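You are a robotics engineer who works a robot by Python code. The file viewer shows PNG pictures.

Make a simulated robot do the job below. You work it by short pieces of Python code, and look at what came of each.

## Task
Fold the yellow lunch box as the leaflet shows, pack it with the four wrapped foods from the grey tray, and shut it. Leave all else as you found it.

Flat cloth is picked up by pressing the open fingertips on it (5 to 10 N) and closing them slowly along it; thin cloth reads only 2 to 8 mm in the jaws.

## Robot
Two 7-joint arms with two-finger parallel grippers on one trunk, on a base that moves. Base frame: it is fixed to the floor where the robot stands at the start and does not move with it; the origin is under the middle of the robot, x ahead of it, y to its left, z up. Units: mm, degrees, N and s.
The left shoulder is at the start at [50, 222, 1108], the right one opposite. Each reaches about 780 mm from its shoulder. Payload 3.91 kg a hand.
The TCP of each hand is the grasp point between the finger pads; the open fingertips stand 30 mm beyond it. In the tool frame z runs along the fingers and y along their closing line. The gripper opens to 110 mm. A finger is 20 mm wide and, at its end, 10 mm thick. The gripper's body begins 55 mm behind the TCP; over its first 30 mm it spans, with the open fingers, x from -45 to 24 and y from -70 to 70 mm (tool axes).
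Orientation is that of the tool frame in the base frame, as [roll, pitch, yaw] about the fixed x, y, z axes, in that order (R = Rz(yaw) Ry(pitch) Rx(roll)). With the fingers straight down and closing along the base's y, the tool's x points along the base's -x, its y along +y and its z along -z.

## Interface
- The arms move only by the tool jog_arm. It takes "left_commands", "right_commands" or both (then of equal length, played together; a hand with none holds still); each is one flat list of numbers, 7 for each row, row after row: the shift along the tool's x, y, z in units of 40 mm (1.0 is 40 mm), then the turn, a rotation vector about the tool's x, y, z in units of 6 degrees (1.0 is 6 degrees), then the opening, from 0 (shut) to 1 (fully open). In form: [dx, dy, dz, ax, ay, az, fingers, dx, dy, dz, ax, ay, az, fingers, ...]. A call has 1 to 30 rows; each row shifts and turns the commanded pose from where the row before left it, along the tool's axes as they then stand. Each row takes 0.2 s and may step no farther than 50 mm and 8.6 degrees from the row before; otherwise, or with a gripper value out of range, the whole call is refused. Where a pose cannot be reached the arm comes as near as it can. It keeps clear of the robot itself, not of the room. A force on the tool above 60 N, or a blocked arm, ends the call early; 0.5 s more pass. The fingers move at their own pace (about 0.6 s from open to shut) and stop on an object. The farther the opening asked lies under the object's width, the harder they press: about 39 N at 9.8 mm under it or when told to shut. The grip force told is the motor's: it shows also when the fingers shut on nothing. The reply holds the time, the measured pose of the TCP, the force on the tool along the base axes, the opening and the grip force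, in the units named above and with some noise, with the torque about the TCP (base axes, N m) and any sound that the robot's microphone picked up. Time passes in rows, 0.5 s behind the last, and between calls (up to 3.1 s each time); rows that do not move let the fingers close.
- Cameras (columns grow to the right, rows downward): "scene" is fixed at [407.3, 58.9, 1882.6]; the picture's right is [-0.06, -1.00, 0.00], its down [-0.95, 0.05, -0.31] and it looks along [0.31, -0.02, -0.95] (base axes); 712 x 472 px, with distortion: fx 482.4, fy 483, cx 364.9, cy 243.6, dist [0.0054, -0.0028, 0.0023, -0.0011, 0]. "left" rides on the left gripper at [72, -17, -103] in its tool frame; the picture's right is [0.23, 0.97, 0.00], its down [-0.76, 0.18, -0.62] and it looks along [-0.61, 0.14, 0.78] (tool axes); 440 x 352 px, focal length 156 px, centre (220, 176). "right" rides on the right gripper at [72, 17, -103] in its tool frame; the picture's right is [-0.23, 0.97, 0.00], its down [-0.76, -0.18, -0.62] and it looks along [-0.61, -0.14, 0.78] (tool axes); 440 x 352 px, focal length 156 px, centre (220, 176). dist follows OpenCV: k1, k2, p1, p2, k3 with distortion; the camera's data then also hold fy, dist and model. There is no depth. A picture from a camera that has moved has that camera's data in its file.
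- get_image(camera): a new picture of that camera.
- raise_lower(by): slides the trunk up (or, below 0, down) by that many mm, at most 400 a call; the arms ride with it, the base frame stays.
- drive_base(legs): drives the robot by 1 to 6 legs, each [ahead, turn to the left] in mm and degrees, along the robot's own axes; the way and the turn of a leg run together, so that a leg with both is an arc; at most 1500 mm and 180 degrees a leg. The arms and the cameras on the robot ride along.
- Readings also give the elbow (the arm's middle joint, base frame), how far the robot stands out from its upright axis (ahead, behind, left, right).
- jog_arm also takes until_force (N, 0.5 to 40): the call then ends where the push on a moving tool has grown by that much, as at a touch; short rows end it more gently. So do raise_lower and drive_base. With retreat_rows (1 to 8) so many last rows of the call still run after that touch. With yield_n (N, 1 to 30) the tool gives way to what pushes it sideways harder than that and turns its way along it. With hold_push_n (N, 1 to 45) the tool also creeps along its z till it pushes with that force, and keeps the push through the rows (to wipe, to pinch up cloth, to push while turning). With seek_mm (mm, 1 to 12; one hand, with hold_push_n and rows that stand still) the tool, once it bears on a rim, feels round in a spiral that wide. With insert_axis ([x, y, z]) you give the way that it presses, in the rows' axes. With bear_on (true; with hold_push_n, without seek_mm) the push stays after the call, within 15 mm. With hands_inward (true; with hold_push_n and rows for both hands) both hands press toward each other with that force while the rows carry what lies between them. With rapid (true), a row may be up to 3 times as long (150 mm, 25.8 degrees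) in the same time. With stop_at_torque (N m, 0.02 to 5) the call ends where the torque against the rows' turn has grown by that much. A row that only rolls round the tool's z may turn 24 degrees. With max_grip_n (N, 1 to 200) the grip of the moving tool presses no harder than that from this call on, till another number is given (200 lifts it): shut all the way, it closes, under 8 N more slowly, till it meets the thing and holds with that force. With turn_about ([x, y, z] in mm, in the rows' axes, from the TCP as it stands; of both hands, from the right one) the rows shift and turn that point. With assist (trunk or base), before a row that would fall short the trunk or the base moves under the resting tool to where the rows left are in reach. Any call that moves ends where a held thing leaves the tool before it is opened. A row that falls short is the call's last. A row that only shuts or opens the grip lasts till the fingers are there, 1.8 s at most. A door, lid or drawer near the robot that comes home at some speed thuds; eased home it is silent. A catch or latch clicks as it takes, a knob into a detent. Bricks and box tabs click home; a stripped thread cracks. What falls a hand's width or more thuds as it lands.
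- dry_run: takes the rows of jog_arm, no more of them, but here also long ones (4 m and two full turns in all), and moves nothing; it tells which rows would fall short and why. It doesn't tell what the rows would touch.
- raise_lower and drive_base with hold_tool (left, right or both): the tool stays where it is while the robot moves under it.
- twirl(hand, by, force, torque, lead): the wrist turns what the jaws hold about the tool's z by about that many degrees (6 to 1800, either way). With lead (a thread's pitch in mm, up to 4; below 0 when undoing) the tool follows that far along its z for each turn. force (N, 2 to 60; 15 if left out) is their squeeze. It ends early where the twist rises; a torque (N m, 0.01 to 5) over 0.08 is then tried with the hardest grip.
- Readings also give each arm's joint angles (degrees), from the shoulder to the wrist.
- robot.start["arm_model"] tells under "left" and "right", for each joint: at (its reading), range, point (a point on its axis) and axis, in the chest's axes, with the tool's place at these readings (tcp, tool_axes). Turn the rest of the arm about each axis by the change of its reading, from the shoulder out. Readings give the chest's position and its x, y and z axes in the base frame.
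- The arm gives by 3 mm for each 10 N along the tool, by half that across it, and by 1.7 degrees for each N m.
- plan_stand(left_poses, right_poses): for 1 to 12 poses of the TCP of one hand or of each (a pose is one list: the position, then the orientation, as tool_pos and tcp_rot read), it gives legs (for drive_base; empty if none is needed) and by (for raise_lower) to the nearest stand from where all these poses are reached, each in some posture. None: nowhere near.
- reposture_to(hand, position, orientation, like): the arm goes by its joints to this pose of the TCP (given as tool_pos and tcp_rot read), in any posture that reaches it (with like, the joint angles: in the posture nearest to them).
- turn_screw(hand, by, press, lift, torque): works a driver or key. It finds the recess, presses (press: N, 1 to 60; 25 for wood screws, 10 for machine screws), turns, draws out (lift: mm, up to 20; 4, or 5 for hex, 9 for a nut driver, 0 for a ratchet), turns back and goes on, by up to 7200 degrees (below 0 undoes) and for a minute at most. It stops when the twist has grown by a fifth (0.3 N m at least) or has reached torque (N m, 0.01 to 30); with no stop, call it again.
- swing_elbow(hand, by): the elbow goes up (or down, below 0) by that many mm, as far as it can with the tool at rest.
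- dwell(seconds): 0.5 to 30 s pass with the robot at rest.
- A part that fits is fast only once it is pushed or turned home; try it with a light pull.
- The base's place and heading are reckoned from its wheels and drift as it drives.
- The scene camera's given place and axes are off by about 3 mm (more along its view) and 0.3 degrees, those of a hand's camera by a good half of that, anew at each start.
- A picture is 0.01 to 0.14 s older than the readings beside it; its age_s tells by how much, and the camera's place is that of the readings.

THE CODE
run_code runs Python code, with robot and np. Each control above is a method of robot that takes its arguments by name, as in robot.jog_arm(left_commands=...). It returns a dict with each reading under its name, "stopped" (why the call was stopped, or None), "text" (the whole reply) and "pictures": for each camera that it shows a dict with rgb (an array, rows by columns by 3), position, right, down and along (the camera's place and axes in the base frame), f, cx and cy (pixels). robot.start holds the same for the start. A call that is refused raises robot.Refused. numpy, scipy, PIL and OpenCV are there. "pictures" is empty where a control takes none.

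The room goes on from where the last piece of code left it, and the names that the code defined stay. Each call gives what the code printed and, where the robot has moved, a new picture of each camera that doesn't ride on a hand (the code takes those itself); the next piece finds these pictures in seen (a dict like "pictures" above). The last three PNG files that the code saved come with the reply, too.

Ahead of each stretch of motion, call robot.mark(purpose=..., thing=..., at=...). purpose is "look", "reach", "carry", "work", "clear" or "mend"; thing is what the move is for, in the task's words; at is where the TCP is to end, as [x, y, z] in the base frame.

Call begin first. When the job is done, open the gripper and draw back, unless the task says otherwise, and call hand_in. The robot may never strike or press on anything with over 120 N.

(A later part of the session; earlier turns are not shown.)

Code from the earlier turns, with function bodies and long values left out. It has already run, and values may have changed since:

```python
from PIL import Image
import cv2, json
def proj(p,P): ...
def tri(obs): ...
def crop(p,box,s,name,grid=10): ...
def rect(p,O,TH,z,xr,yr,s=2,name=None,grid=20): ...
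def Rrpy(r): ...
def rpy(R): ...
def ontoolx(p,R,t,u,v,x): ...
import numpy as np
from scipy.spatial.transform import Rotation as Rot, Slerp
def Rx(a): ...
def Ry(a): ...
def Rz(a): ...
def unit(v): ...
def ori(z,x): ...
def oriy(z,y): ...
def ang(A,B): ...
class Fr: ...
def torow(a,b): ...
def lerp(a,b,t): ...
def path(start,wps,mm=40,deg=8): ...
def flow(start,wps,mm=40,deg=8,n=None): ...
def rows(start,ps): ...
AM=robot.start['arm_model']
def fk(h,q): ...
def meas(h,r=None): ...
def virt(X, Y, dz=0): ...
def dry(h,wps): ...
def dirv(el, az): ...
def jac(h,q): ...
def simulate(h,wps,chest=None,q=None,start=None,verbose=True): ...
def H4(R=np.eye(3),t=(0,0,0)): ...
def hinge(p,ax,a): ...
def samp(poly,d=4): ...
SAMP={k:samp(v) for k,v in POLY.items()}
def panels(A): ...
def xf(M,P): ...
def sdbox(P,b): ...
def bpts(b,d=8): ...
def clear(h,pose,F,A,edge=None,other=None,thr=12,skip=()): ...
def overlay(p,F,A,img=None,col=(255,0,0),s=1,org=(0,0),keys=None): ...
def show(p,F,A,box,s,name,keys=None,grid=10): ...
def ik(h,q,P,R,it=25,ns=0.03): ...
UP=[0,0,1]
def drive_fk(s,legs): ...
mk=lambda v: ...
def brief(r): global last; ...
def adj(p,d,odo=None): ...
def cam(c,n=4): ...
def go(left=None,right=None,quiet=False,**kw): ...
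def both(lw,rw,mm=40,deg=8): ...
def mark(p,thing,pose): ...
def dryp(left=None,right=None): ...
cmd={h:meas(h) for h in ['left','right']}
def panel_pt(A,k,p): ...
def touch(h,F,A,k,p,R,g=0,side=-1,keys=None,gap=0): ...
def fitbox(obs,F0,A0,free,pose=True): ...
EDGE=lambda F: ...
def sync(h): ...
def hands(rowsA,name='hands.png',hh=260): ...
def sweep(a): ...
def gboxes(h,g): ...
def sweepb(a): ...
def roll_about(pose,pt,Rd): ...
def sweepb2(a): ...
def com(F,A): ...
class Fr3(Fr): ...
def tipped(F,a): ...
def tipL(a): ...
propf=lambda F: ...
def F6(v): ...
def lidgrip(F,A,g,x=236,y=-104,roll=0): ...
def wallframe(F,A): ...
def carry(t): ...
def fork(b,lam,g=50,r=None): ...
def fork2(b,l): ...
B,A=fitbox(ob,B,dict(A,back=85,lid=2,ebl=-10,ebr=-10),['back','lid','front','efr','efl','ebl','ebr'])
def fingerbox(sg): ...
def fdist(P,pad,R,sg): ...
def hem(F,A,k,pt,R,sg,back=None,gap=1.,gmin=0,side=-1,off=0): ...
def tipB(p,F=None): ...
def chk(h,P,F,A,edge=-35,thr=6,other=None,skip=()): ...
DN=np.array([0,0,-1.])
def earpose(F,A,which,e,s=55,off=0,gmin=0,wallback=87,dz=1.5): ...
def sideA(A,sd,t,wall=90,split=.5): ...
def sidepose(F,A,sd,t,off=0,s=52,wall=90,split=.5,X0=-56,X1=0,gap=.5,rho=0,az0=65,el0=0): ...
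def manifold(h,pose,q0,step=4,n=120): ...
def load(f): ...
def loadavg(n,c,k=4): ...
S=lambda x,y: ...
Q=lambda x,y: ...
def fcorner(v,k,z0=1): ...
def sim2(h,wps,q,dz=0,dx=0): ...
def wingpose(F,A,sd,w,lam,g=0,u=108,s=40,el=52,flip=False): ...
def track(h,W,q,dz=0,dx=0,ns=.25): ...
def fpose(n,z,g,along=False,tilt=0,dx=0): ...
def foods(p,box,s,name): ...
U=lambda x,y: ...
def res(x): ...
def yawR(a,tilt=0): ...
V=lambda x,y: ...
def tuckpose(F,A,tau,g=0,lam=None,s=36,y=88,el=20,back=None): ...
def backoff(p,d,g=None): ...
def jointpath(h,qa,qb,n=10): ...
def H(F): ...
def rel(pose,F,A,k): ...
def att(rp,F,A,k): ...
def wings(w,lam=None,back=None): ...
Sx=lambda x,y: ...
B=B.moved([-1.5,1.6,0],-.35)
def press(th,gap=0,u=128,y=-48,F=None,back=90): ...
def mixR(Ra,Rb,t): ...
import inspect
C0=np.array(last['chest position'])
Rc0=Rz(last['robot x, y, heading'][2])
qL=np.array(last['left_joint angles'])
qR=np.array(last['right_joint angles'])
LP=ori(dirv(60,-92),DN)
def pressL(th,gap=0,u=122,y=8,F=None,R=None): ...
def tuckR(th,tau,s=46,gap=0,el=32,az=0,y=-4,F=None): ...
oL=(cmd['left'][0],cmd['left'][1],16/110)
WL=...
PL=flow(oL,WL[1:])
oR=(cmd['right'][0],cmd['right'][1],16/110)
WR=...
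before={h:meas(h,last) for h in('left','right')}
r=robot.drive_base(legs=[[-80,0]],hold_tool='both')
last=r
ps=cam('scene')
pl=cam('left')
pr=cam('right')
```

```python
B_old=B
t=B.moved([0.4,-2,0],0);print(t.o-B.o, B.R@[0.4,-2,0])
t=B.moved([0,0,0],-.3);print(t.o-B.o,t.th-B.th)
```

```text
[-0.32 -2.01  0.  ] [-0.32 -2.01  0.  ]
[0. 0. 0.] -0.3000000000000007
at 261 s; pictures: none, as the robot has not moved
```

```python
B=B_old.moved([0.4,-2,0],-.1)
C0=np.array(last['chest position']);Rc0=Rz(last['robot x, y, heading'][2])
qL=np.array(last['left_joint angles']);qR=np.array(last['right_joint angles'])
for h in('left','right'):
    m=meas(h,last);cmd[h]=(m[0],m[1],0.)
LP=ori(dirv(60,-80),DN)
oL=(cmd['left'][0],cmd['left'][1],16/110)
print(tipB(oL,B),B.R.T@oL[1])
WL=[B.pose([-46,109.5,119],ori(dirv(6,-1),DN),16),B.pose([-58,120,121],ori(dirv(9,-5),DN),14),B.pose([-58,146,128],ori(dirv(16,-16),DN),10),B.pose([-42,156,166],ori(dirv(33,-46),DN),4),B.pose([-4,120,204],ori(dirv(50,-72),DN),0),B.pose([12,50,194],ori(dirv(58,-79),DN),0),pressL(43,7)[0]]
PL=flow(oL,WL);print(len(PL));chk('left',[oL]+PL,B,A,edge=-145,thr=12,other=cmd['right'])
print(dryp(left=[oL]+PL))
print(track('left',WL+[pressL(t)[0] for t in(60,75,90)],qL))
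```

```text
[-19.4 108.8 118.2] [[-0.08 -0.05  1.  ]
 [-0.04  1.    0.05]
 [-1.   -0.04 -0.08]]
15
0 [-19.4 108.8 118.2] 16 [(5.4, 'fa2', 'wl'), (5.5, 'fa', 'wl'), (7.7, 'fb', 'wl'), (7.8, 'lump', 'tuck')]
1 [-51.3 114.1 119.9] 15 [(1.1, 'fb', 'wl'), (11.6, 'fa', 'wl')]
2 [-57.8 129.5 123.6] 13 [(8.6, 'fb', 'wl')]
15 [  9.    8.  172.5] 0 [(6.9, 'fb', 'lid')]
every row is in reach
(0, 13, [[19, 17, -41, 123, -32, -65, 48], [19, 21, -38, 128, -22, -65, 44], [24, 36, -31, 131, 7, -62, 38], [57, 54, -43, 112, 77, -57, 2], [87, 35, -62, 74, 102, -81, -33], [94, 18, -70, 57, 102, -85, -39], [93, 12, -71, 54, 99, -83, -37], [88, 19, -73, 69, 97, -79, -30], [84, 21, -73, 76, 94, -76, -28], [80, 22, -73, 78, 91, -73, -27]])
at 261 s; pictures: scene
```

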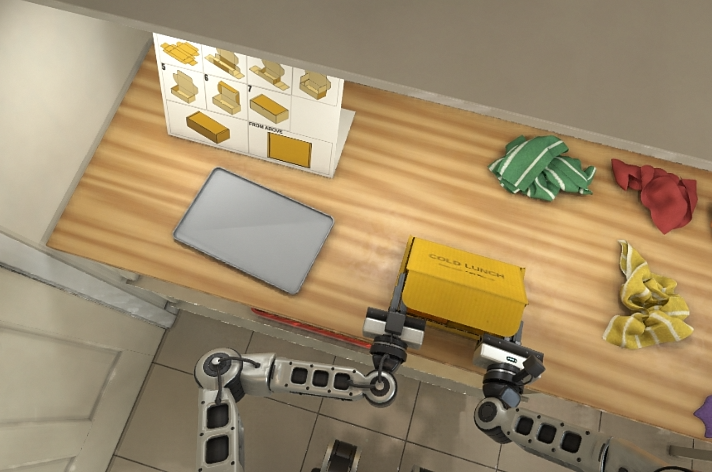

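```python
M=panels(A);P=xf(M['wl'],SAMP['wl'])
for z in range(60,190,10):
    s=P[(P[:,2]>=z)&(P[:,2]<z+10)]
    if len(s): print(z,s[:,0].min().round(),s[:,0].max().round(),s[:,1].mean().round(1))
WL=[B.pose([-50,109.5,119],ori(dirv(6,-1),DN),16),B.pose([-67,113,121],ori(dirv(8,-3),DN),15),B.pose([-68,143,128],ori(dirv(16,-16),DN),10),B.pose([-45,156,168],ori(dirv(33,-46),DN),4),B.pose([-4,120,204],ori(dirv(50,-72),DN),0),B.pose([12,50,194],ori(dirv(58,-79),DN),0),pressL(43,7)[0]]
PL=WL[:2]+flow(WL[1],WL[2:]);print(len(PL));chk('left',path(oL,PL,10,3),B,A,edge=-145,thr=9,other=cmd['right'])
print(dryp(left=[oL]+PL))
```

```text
60 10.0 71.0 109.9
70 -16.0 78.0 109.9
80 -26.0 70.0 109.9
90 -35.0 61.0 110.0
100 -44.0 52.0 109.9
110 -54.0 42.0 109.9
120 -53.0 33.0 110.0
130 -48.0 23.0 110.2
140 -43.0 14.0 110.4
150 -38.0 4.0 110.6
160 -32.0 -4.0 110.8
170 -27.0 -14.0 110.9
16
0 [-27.  109.  118.4] 16 [(6.4, 'fa', 'wl'), (6.5, 'fa2', 'wl'), (7.4, 'fb', 'wl'), (7.7, 'fb2', 'wl')]
1 [-34.7 109.2 118.6] 16 [(6.9, 'fa', 'wl'), (6.9, 'fb', 'wl')]
2 [-42.3 109.3 118.8] 16 [(6.4, 'fb', 'wl'), (7.2, 'fa', 'wl')]
3 [-50.  109.5 119. ] 16 [(6.2, 'fb', 'wl'), (7.4, 'fa', 'wl')]
4 [-58.5 111.2 120. ] 15 [(6.7, 'fb', 'wl')]
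50 [  9.    8.  172.5] 0 [(6.9, 'fb', 'lid')]
every row is in reach
at 261 s; pictures: scene
```

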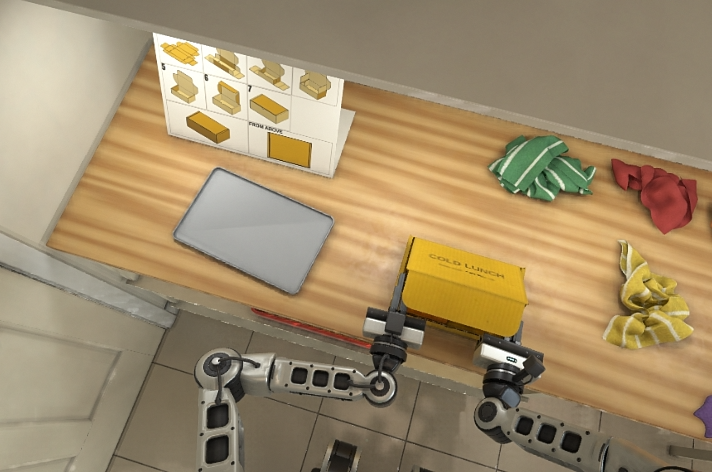

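```python
mark('reach','lunch box lid',PL[-1])
r=go(left=[oL]+PL)
m=meas('left',r);print(tipB(m,B),tipB(cmd['left'],B));print(tipB(meas('right',r),B),tipB(cmd['right'],B))
ps=cam('scene');pl=cam('left');pr=cam('right')
show(ps,B,A,(340,180,640,400),3,'s_now.png')
hands([(pl,pr,B,A)])
```

```text
t 265.4 stopped None
  left tip [ 11.4   5.8 171.6] err [ 2.6 -2.2 -0.9] 0.3 F [ 0.6  0.4 -0.5] T [-0.07  0.02 -0.03] open 0.0 29.9 q [ 98  13 -84  53 111 -78 -40]
  right tip [ -19.9 -111.1  117.4] err [-0.3 -0.   0.4] 0.3 F [-0.5 -1.2  1.1] T [-0.07  0.07 -0.02] open 2.2 39.0 q [ 120   18 -144  121 -164   75  141]
  >> left joints allow a turn about the tool's z of: [130.0, -220.0]
[ 11.4   5.8 171.6] [  9.    8.  172.5]
[ -19.9 -111.1  117.4] [ -19.6 -111.2  117. ]
at 265 s; pictures: scene, s_now.png, hands.png
```

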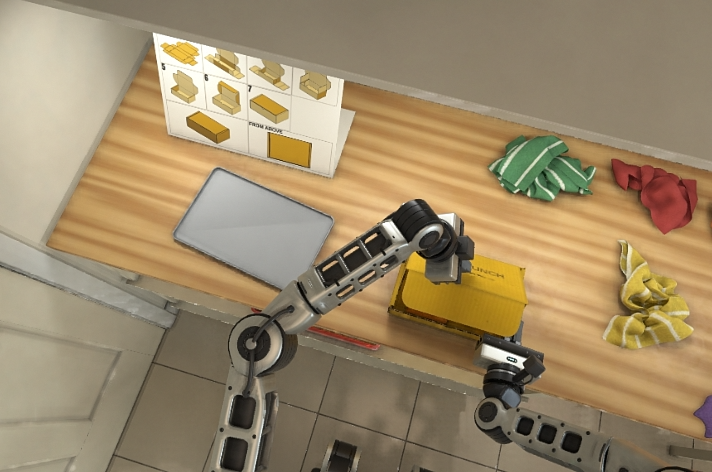

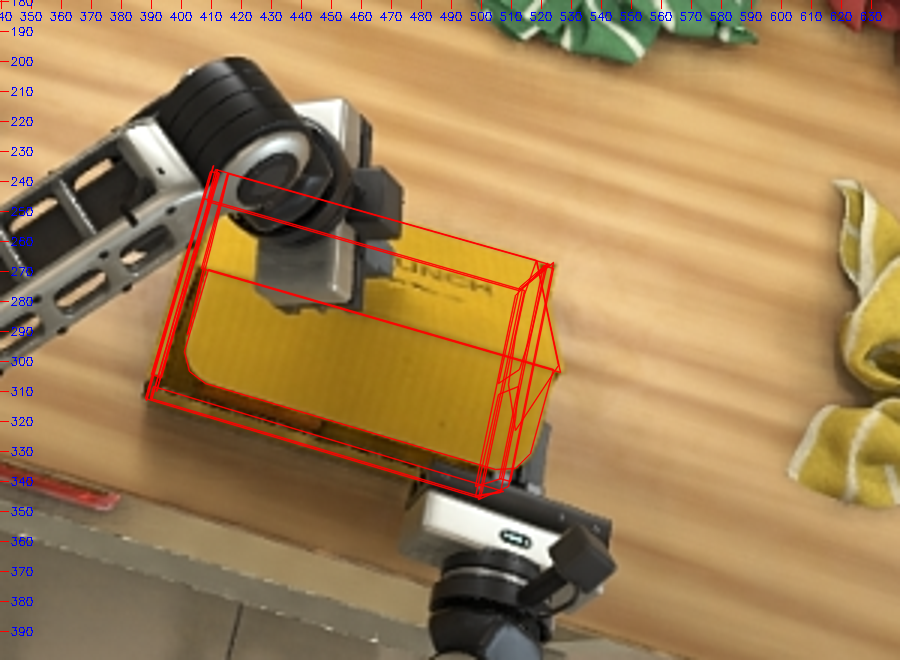

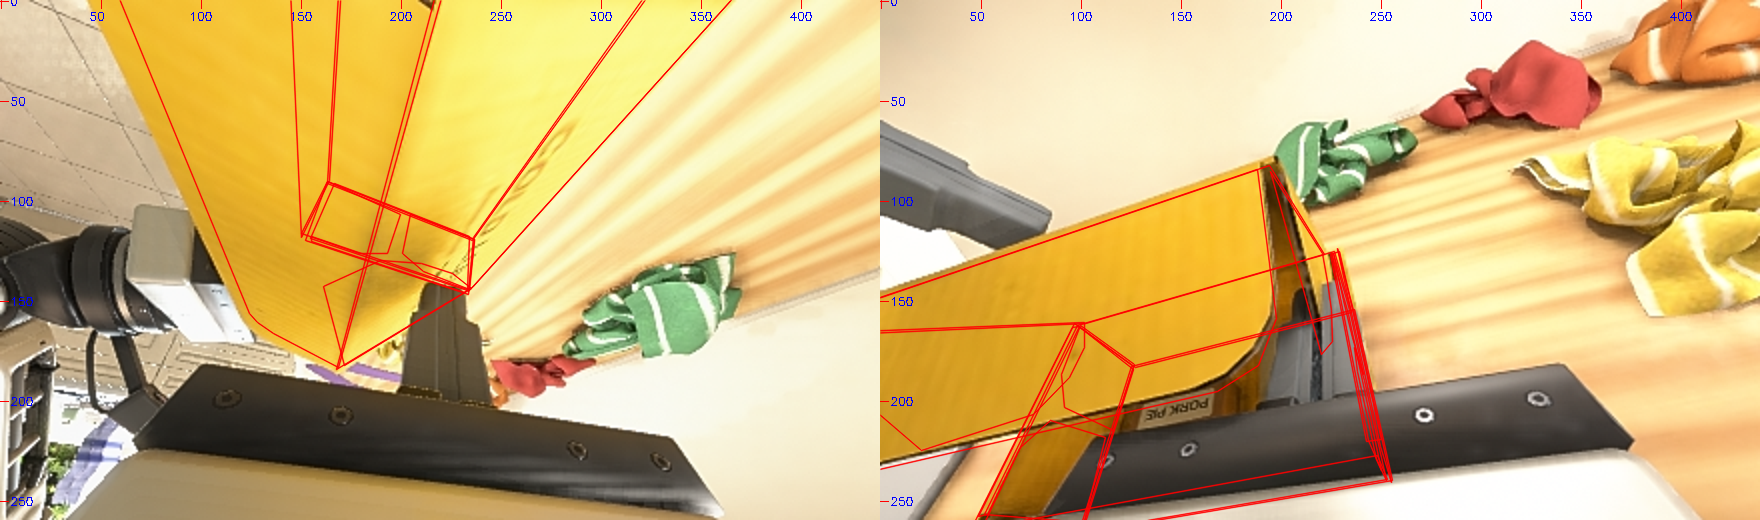

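```python
sync('left')
oR=(cmd['right'][0],cmd['right'][1],16/110)
WR=[B.pose([-48,-111,113],ori(dirv(16,-2),UP),16),B.pose([-70,-110,112],ori(dirv(17,-2),UP),15),B.pose([-112,-85,122],ori(dirv(22,0),UP),6),B.pose([-124,-45,142],ori(dirv(28,0),UP),0)]
PR=WR[:2]+flow(WR[1],WR[2:]);print(len(PR))
chk('right',path(oR,PR,10,3),B,A,edge=-145,thr=9,other=pressL(43.5)[0])
print(dryp(right=[oR]+PR))
for th in(43,48,53,58,60):
    p,Ab=pressL(th);print(th,tipB(p,B),clear('right',PR[-1],B,Ab,edge=-145,other=p,thr=30)[:2])
for th,tau,s in((58,63,48),(59,85,48),(60,108,48),(64,108,40),(68,108,31),(72,104,22)):
    p,Ab=tuckR(th,tau,s);M=panels(Ab);print(th,tau,s,tipB(p,B),'tuck tip',xf(M['tuck'],[[373,0,-1]])[0].round(1),clear('right',p,B,Ab,edge=-145,other=pressL(th)[0],thr=14)[:5])
M=panels(A);P=xf(M['front'],SAMP['front']);print(P[P[:,2]>P[:,2].max()-1].mean(0))
```

```text
5
0 [ -29.  -111.1  115.7] 16 [(5.1, 'fb', 'wr'), (6.3, 'fb2', 'wr'), (8.4, 'fa', 'wr'), (8.9, 'fa2', 'wr')]
1 [ -38.5 -111.1  114.3] 16 [(4.9, 'fb', 'wr'), (8.8, 'fa', 'wr')]
2 [ -48. -111.  113.] 16 [(4.8, 'fb', 'wr'), (9.0, 'fa', 'wr')]
3 [ -55.3 -110.7  112.7] 16 [(4.9, 'fb', 'wr'), (8.8, 'fa', 'wr')]
4 [ -62.7 -110.3  112.3] 15 [(8.1, 'fb', 'wr')]
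every row is in reach
43 [  2.7   8.  166.7] []
48 [ -5.3   8.  159.7] [(20.2, 'fa', 'tuck'), (20.2, 'fb', 'tuck')]
53 [-12.7   8.  152. ] [(19.6, 'fa', 'tuck'), (19.6, 'fb', 'tuck')]
58 [-20.    8.  142.9] [(23.4, 'fa', 'tuck'), (23.4, 'fb', 'tuck')]
60 [-22.4   8.  139.4] [(27.0, 'fa', 'tuck'), (27.0, 'fb', 'tuck')]
58 63 48 [-95.9  -4.  132.3] tuck tip [-109.9    0.   118.6] [(-0.1, 'fa', 'tuck'), (-0.1, 'fb', 'tuck')]
59 85 48 [-82.9  -4.  112.6] tuck tip [-93.2   0.   96.6] [(-0.1, 'fa', 'tuck'), (-0.1, 'fb', 'tuck')]
60 108 48 [-68.1  -4.  102.2] tuck tip [-69.2   0.   83. ] [(-0.4, 'fa', 'tuck'), (-0.4, 'fb', 'tuck')]
64 108 40 [-69.8  -4.   99.9] tuck tip [-69.6   0.   72.6] [(-0.1, 'fa', 'tuck'), (-0.1, 'fb', 'tuck')]
68 108 31 [-70.9  -4.   98.4] tuck tip [-69.4   0.   62.2] [(-0.3, 'fa', 'tuck'), (-0.3, 'fb', 'tuck'), (27.7, 'body', 'other_body'), (28.6, 'fb', 'other_fb')]
72 104 22 [-73.4  -4.   97.2] tuck tip [-73.1   0.   52.1] [(-0.2, 'fa', 'tuck'), (-0.2, 'fb', 'tuck'), (10.6, 'fa', 'lid'), (10.6, 'fb', 'lid'), (22.2, 'body', 'other_body')]
[-84.73  -0.5   71.77]
at 265 s; pictures: scene
```

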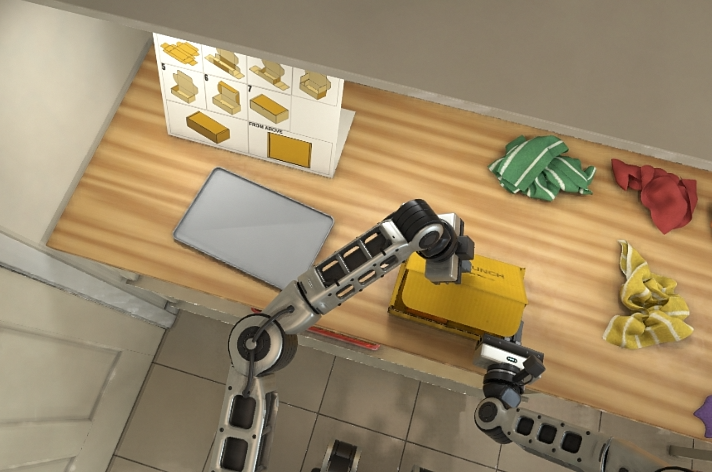

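```python
pt=pressL(43.5)[0]
mark('reach','lunch box lid',pt)
r=go(left=path(cmd['left'],[pt],4,3))
print(r['left_force'],r['right_force'])
mark('clear','lunch box wing',PR[-1])
r=go(right=[oR]+PR)
print(tipB(meas('left',r),B),tipB(cmd['left'],B),r['left_force'])
ps=cam('scene');pl=cam('left');pr=cam('right')
A['lid']=43.5
show(ps,B,A,(340,180,640,400),3,'s_now.png')
hands([(pl,pr,B,A)])
```

```text
t 266.6 stopped None
  left tip [  1.8   9.9 169.3] err [-0.5  2.1  3.1] 0.8 F [ 4.4 -1.8  2.8] T [-0.1  -0.13  0.07] open 0.0 30.5 q [ 98  16 -86  60 111 -74 -36]
  right tip [ -20.5 -109.9  116.5] err [-1.   1.  -0.7] 0.7 F [-1.8  1.3  0.3] T [ 0.11 -0.12  0.15] open 2.2 39.1 q [ 120   18 -144  121 -165   76  141]
  >> left joints allow a turn about the tool's z of: [130.0, -220.0]
[3.5, -3.2, 2.8] [-1.2, 1.8, 0.3]
t 268.5 stopped None
  left tip [ -0.1   7.5 167.9] err [-2.2 -0.4  1.8] 0.4 F [0.1 0.  3.3] T [-0.    0.01  0.02] open 0.0 30.4 q [ 98  16 -86  60 112 -75 -36]
  right tip [-124.7  -44.2  143.6] err [-0.7  0.8  1.7] 0.2 F [-0.3 -0.1 -0.4] T [-0.    0.03 -0.03] open 0.0 30.3 q [ 124   16 -123  134 -138   83  129]
  >> right joints allow a turn about the tool's z of: [80.0, -120.0]
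[ -0.1   7.5 167.9] [  1.9   8.  166. ] [0.1, 0.0, 3.3]
at 268 s; pictures: scene, s_now.png, hands.png
```

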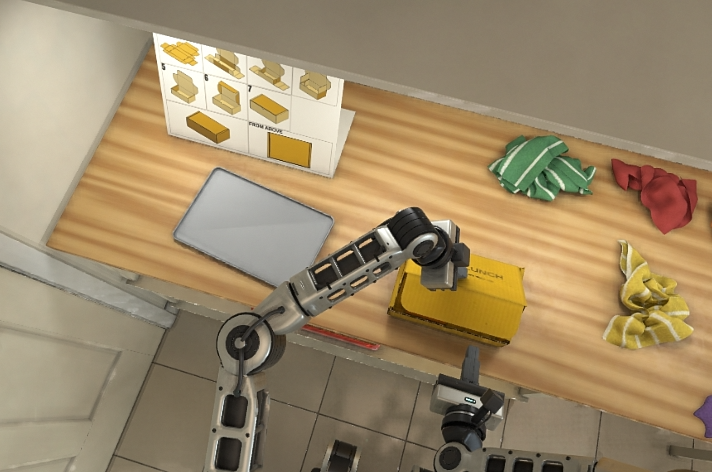

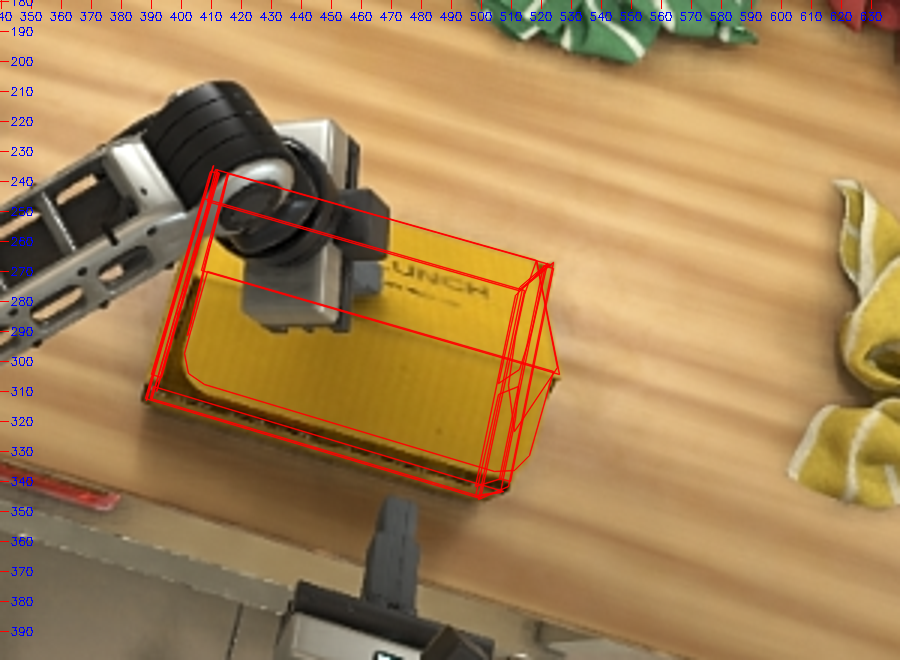

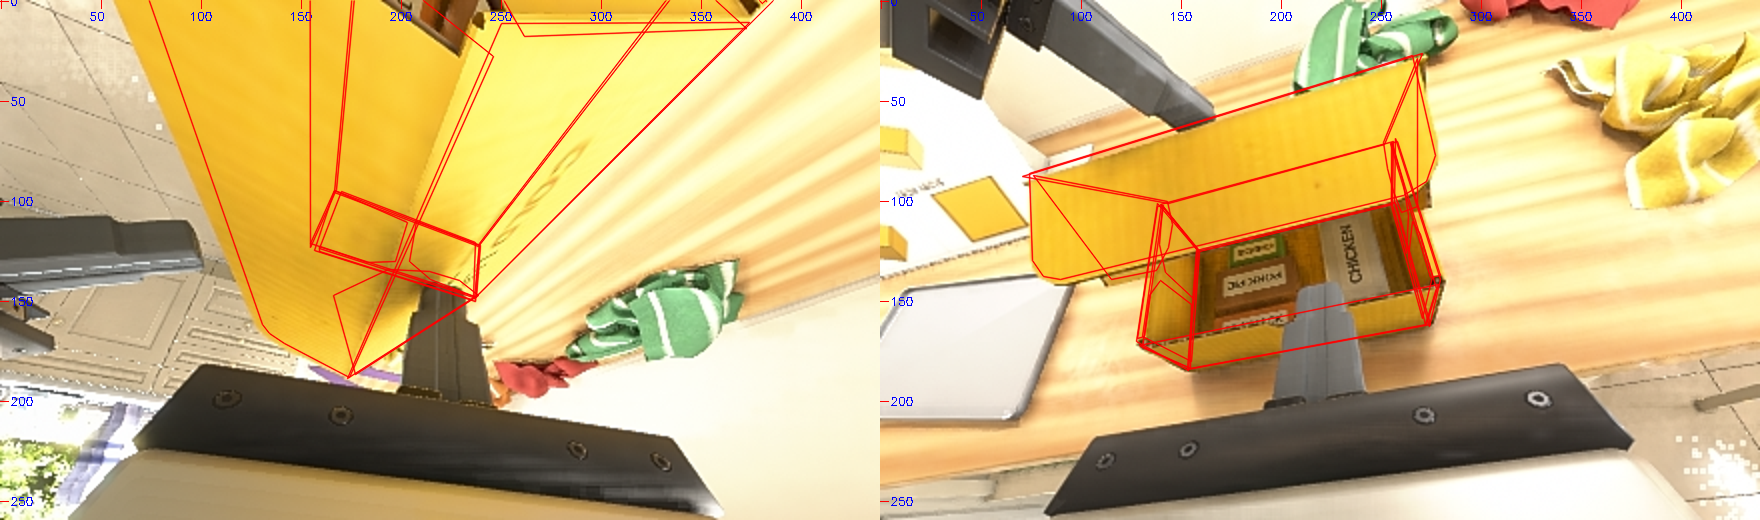

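```python
crop(pr,(60,10,310,200),5,'r_raw.png')
crop(pl,(150,0,400,160),5,'l_raw.png')
crop(ps,(370,220,550,360),6,'s_raw.png')
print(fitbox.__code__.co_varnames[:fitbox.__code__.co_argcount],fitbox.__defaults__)
```

```text
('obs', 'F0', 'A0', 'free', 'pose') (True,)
at 268 s; pictures: r_raw.png, l_raw.png, s_raw.png
```

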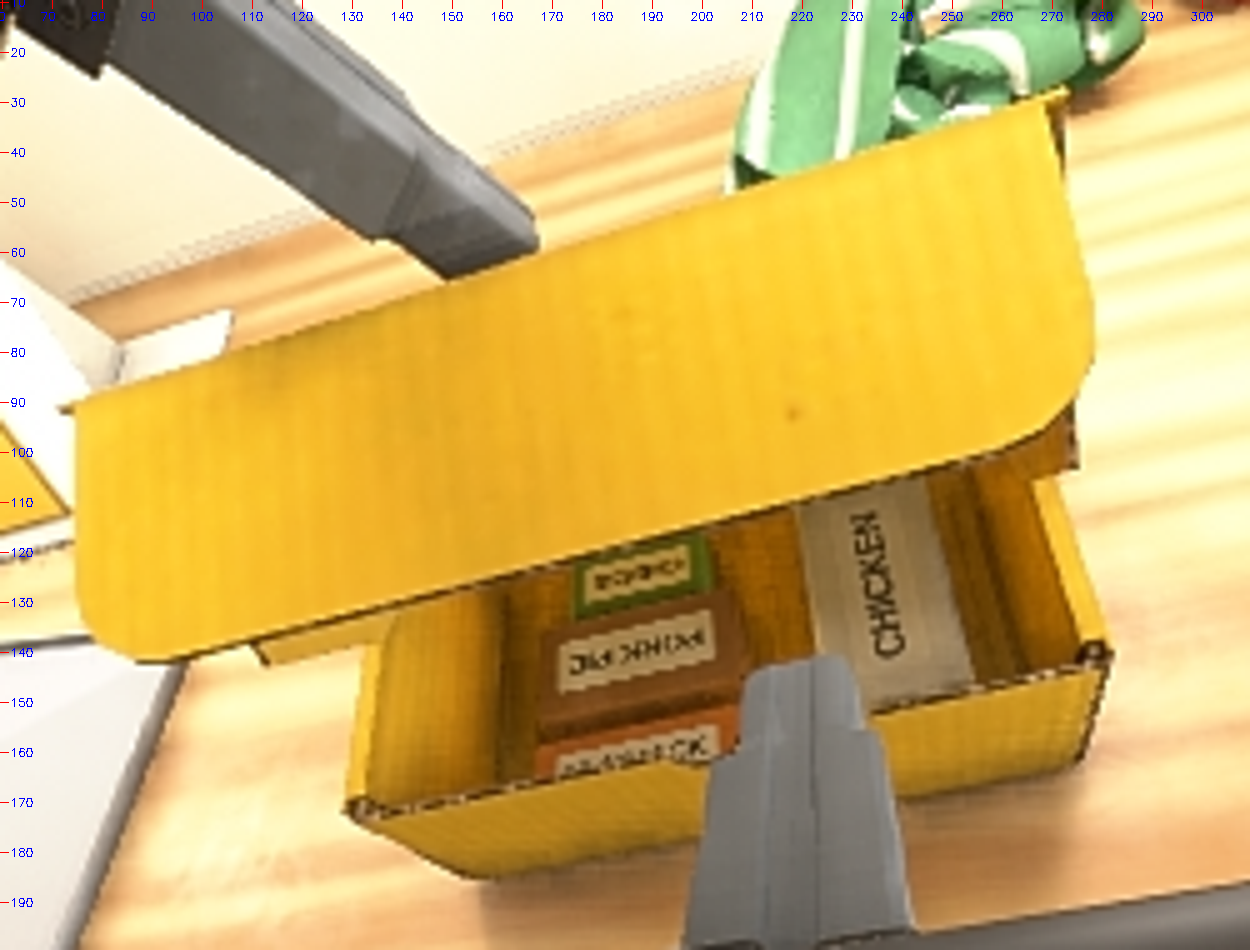

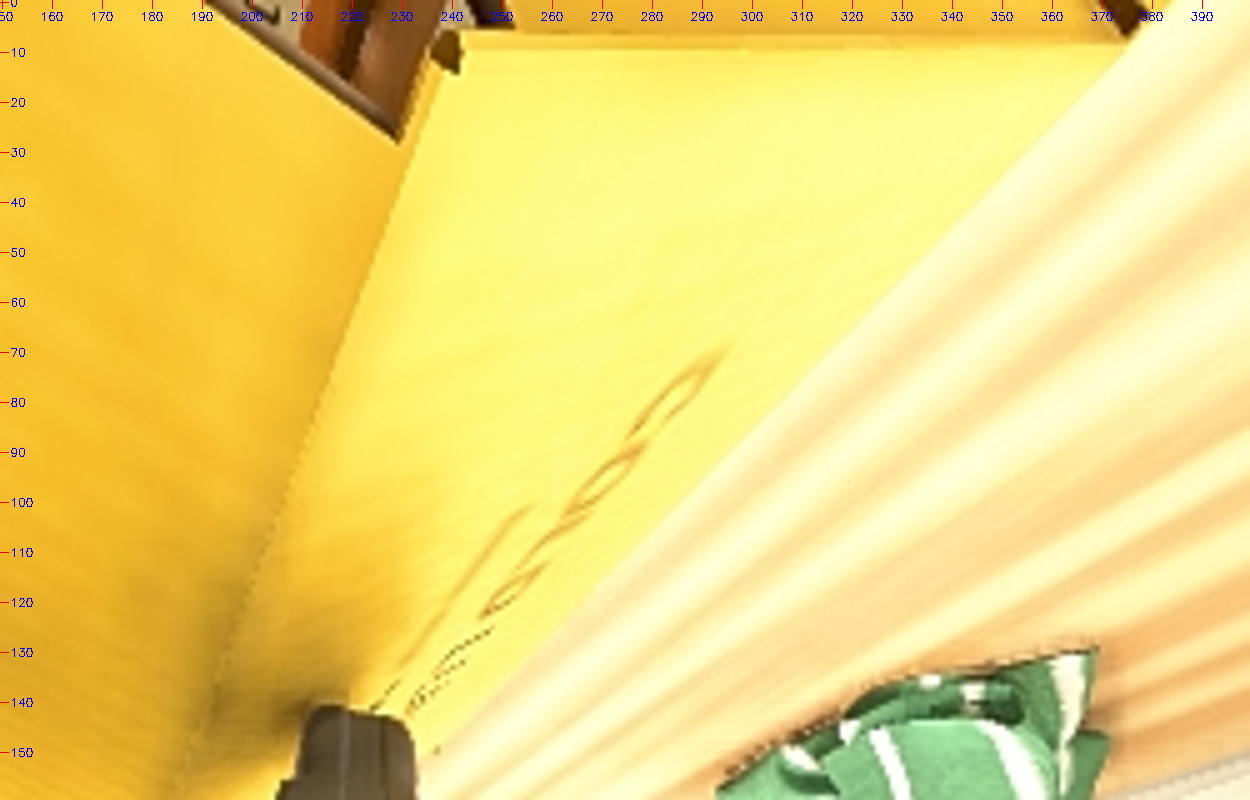

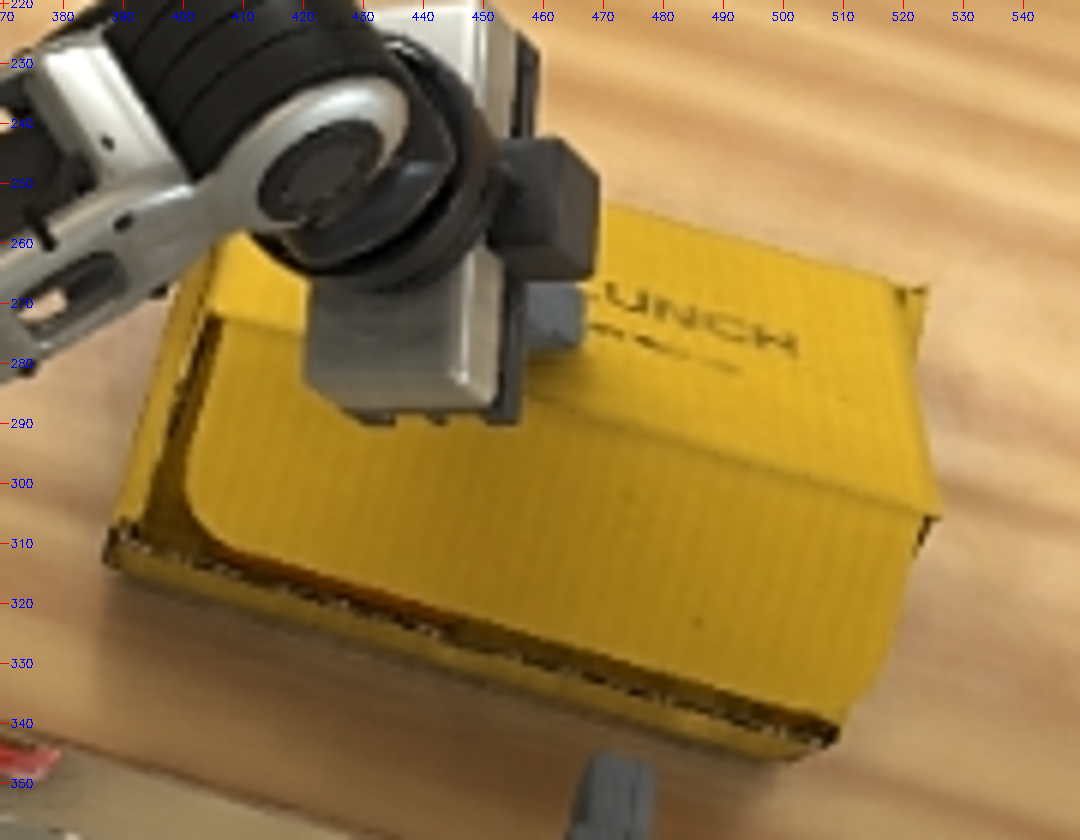

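```python
pr=cam('right',8)
def enh(p,box,sc):
    x0,y0,x1,y1=box;a=np.asarray(p['rgb'],float)[y0:y1,x0:x1]
    lo,hi=np.percentile(a.reshape(-1,3),[2,98],axis=0);a=np.clip((a-lo)/(hi-lo),0,1)*255
    return cv2.resize(a.astype(np.uint8),None,fx=sc,fy=sc,interpolation=cv2.INTER_CUBIC)
a=enh(pr,(105,115,175,180),12);b=enh(pr,(230,80,300,145),12)
Image.fromarray(np.hstack([a,b])).save('wings_zoom.png')
show(pr,B,dict(A,lid=45,wl=90,wr=90),(60,10,310,200),5,'r_model.png')
```

```text
at 268 s; pictures: wings_zoom.png, r_model.png
```

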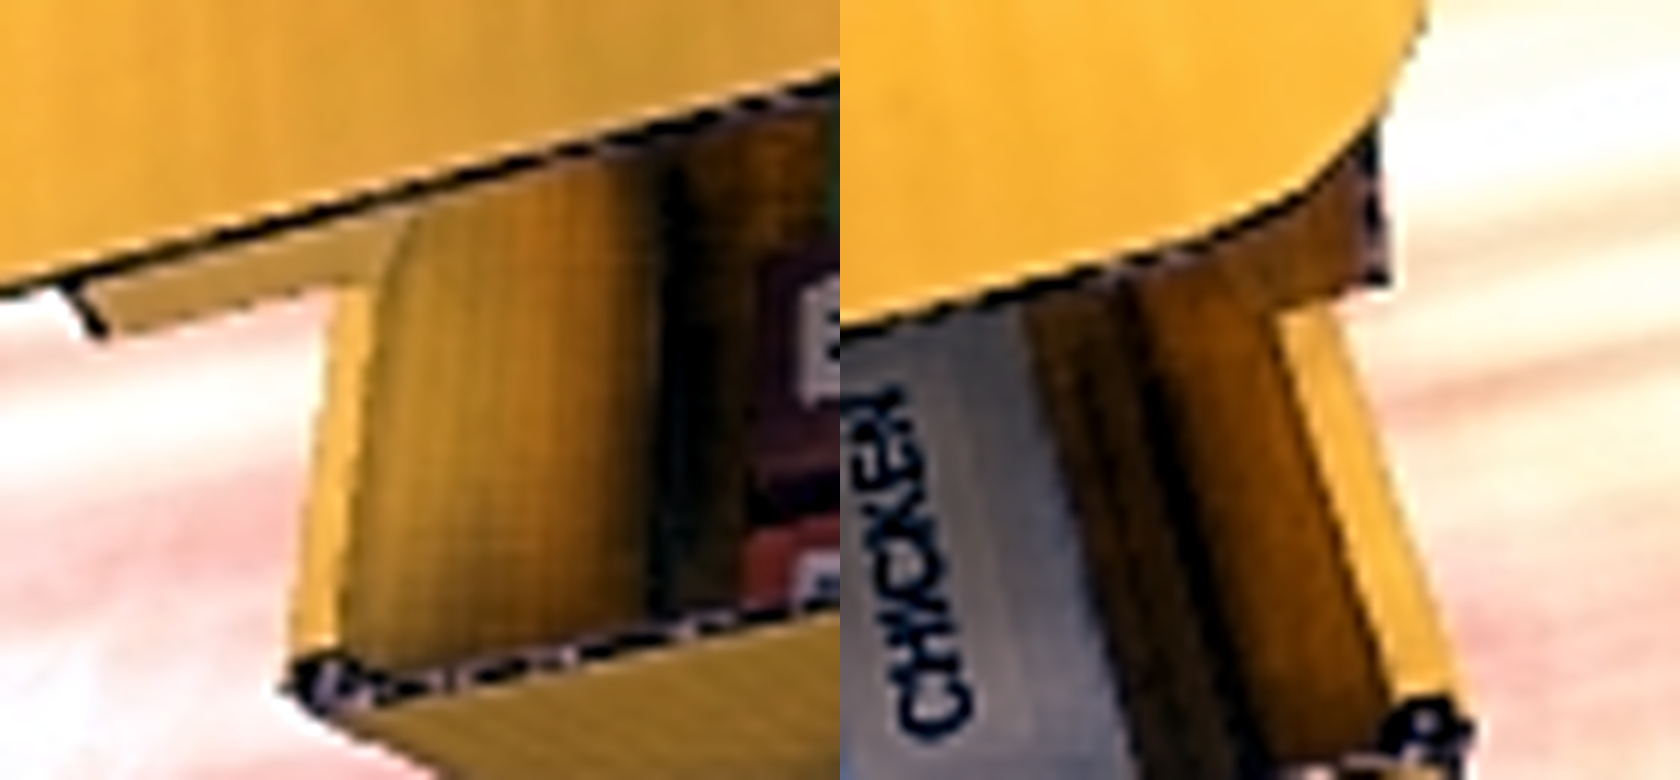

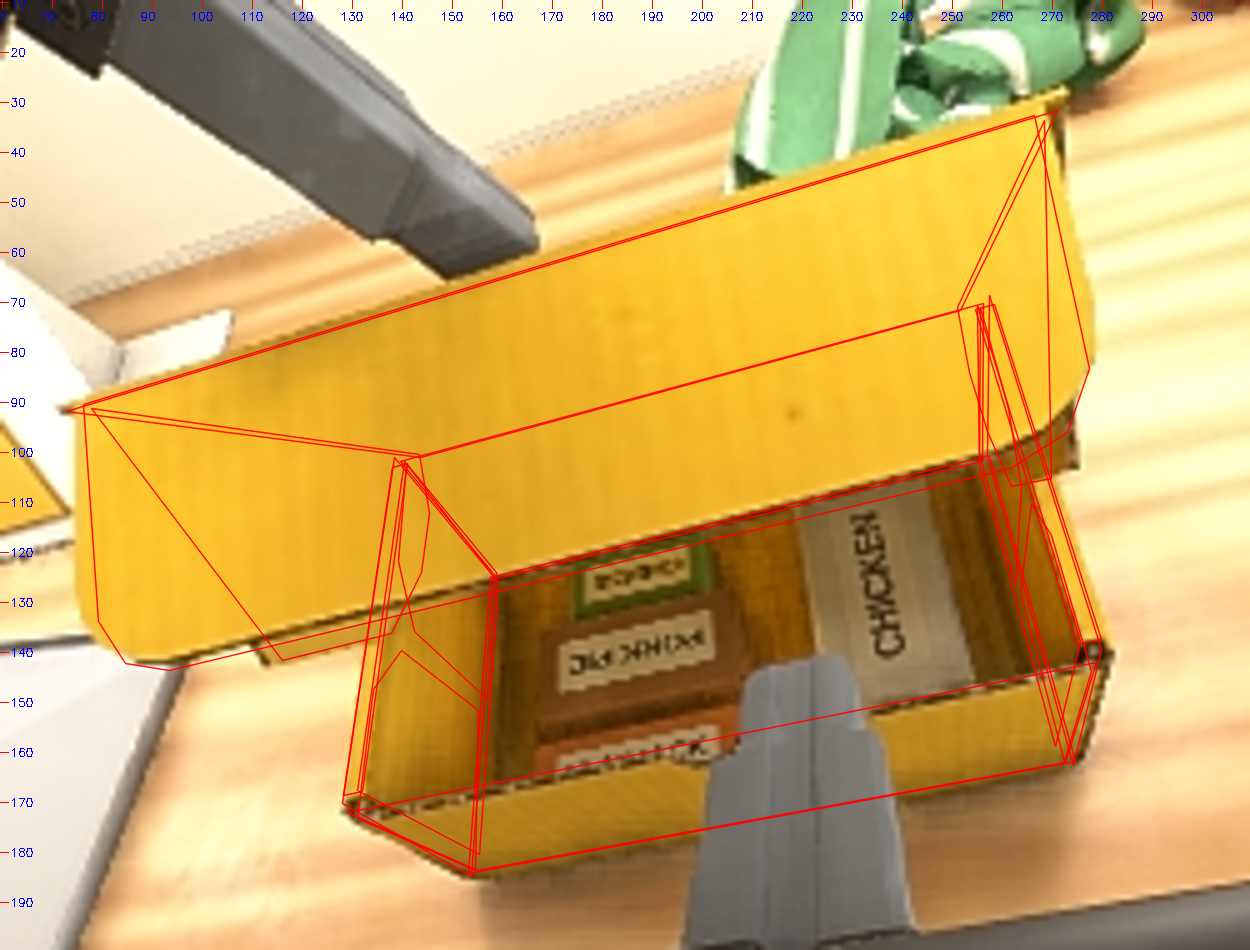

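```python
ths=np.linspace(43.5,57,6)[1:]
PL=[pressL(t)[0] for t in ths]
pr0=tuckR(58,62,s=54,gap=6)[0]
mid=B.pose([-119,-24,145],ori(dirv(30,0),UP),0)
PR=flow(cmd['right'],[mid,pr0],n=5)
for t,a,b in zip(ths,PL,PR): print(round(t),tipB(b,B),clear('right',b,B,dict(A,lid=t+1.2,tuck=62),edge=-145,other=a,thr=25)[:1])
mark('work','lunch box lid',PL[-1])
r=go(left=PL,right=PR,until_force=12)
ps=cam('scene');pl=cam('left');pr=cam('right')
A['lid']=58;A['wl']=A['wr']=90;A['tuck']=62
show(ps,B,A,(340,180,640,400),3,'s_now.png')
hands([(pl,pr,B,A)])
crop(pr,(40,10,310,220),4,'r_raw.png')
```

```text
46 [-121.8  -35.7  143.3] [(18.4, 'fa', 'tuck')]
49 [-119.6  -26.5  144.6] [(14.5, 'fa', 'tuck')]
52 [-115.1  -18.6  142.4] [(10.9, 'fa', 'tuck')]
54 [-109.8  -11.3  138.8] [(6.6, 'fa', 'tuck')]
57 [-104.5   -4.   135.2] [(6.2, 'fa', 'tuck')]
t 270.9 stopped None
  left tip [-20.5   9.7 145.9] err [-2.2  1.7  0.8] 0.3 F [ 1.1 -1.1  1.1] T [-0.07 -0.05  0.01] open 0.0 31.0 q [ 97  21 -87  70 109 -71 -32]
  right tip [-104.3   -3.3  135.1] err [ 0.2  0.7 -0.1] 0.2 F [ 0.1 -0.4  0.6] T [-0.05  0.06 -0.01] open 0.0 30.0 q [ 122   10 -120  124 -131   79  124]
  >> left joints allow a turn about the tool's z of: [140.0, -220.0]
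  >> right joints allow a turn about the tool's z of: [90.0, -130.0]
at 271 s; pictures: scene, s_now.png, hands.png, r_raw.png
```

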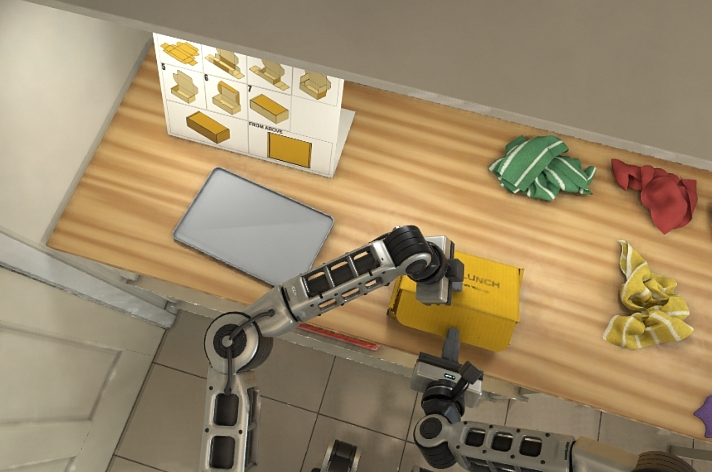

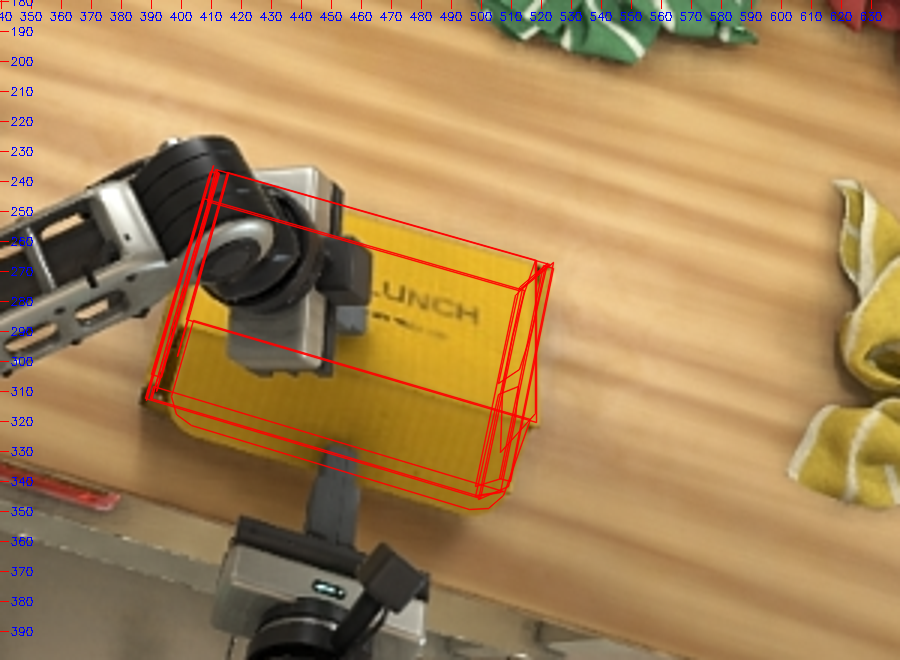

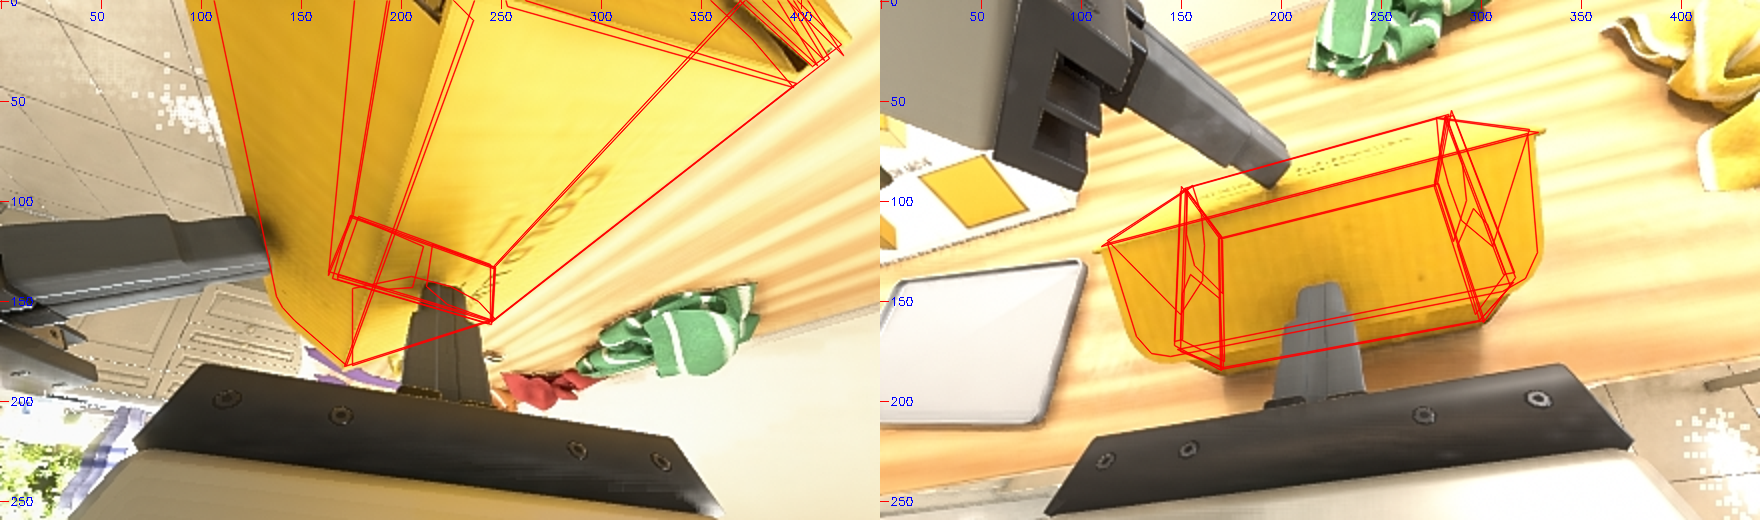

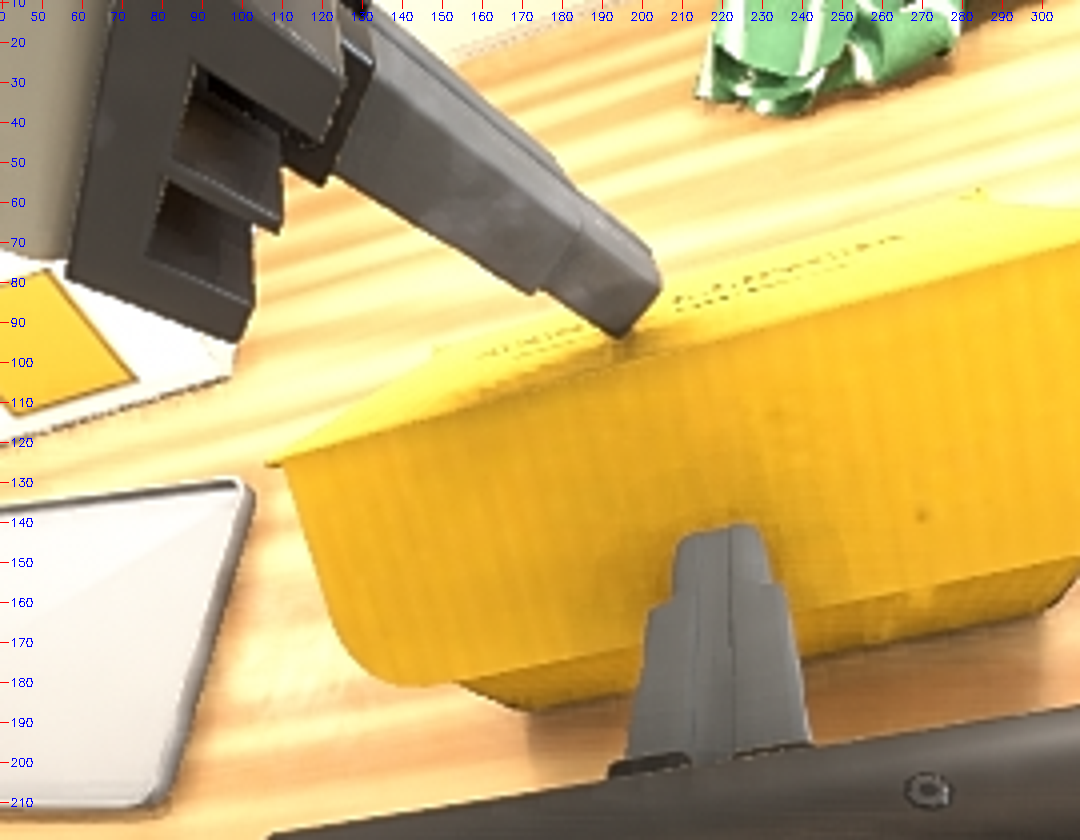

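```python
B=B.moved([-2,0,0]);A['lid']=59.5
taus=np.linspace(62,107,8)
PR=[tuckR(59.5,t,s=54+5*max(0,(t-80)/27))[0] for t in taus]
print([tipB(p,B) for p in PR])
mark('work','lunch box tuck flap',PR[-1])
r=go(right=PR+[PR[-1]])
ps=cam('scene');pl=cam('left');pr=cam('right')
A['tuck']=107
show(ps,B,A,(340,180,640,400),3,'s_now.png')
hands([(pl,pr,B,A)])
crop(pr,(70,40,370,240),4,'r_raw.png')
```

```text
[array([-102.4,   -4. ,  124.4]), array([-99. ,  -4. , 118.8]), array([-94.9,  -4. , 113.7]), array([-90. ,  -4. , 108.6]), array([-85. ,  -4. , 103.3]), array([-80.6,  -4. ,  99.4]), array([-76.1,  -4. ,  96. ]), array([-70.8,  -4. ,  92.9])]
t 272.9 stopped None
  left tip [-18.5  10.  145.9] err [-2.2  2.   0.9] 0.3 F [ 0.1 -0.7 -0.4] T [-0.01 -0.01  0.03] open 0.0 30.8 q [ 97  20 -87  70 109 -71 -32]
  right tip [-72.1  -4.6  93.1] err [-1.3 -0.6  0.2] 0.2 F [-2.  -0.6  0.7] T [-0.01 -0.04 -0.03] open 0.0 29.7 q [ 116    9 -125  117 -138   75  126]
  >> right joints allow a turn about the tool's z of: [80.0, -320.0]
at 273 s; pictures: scene, s_now.png, hands.png, r_raw.png
```

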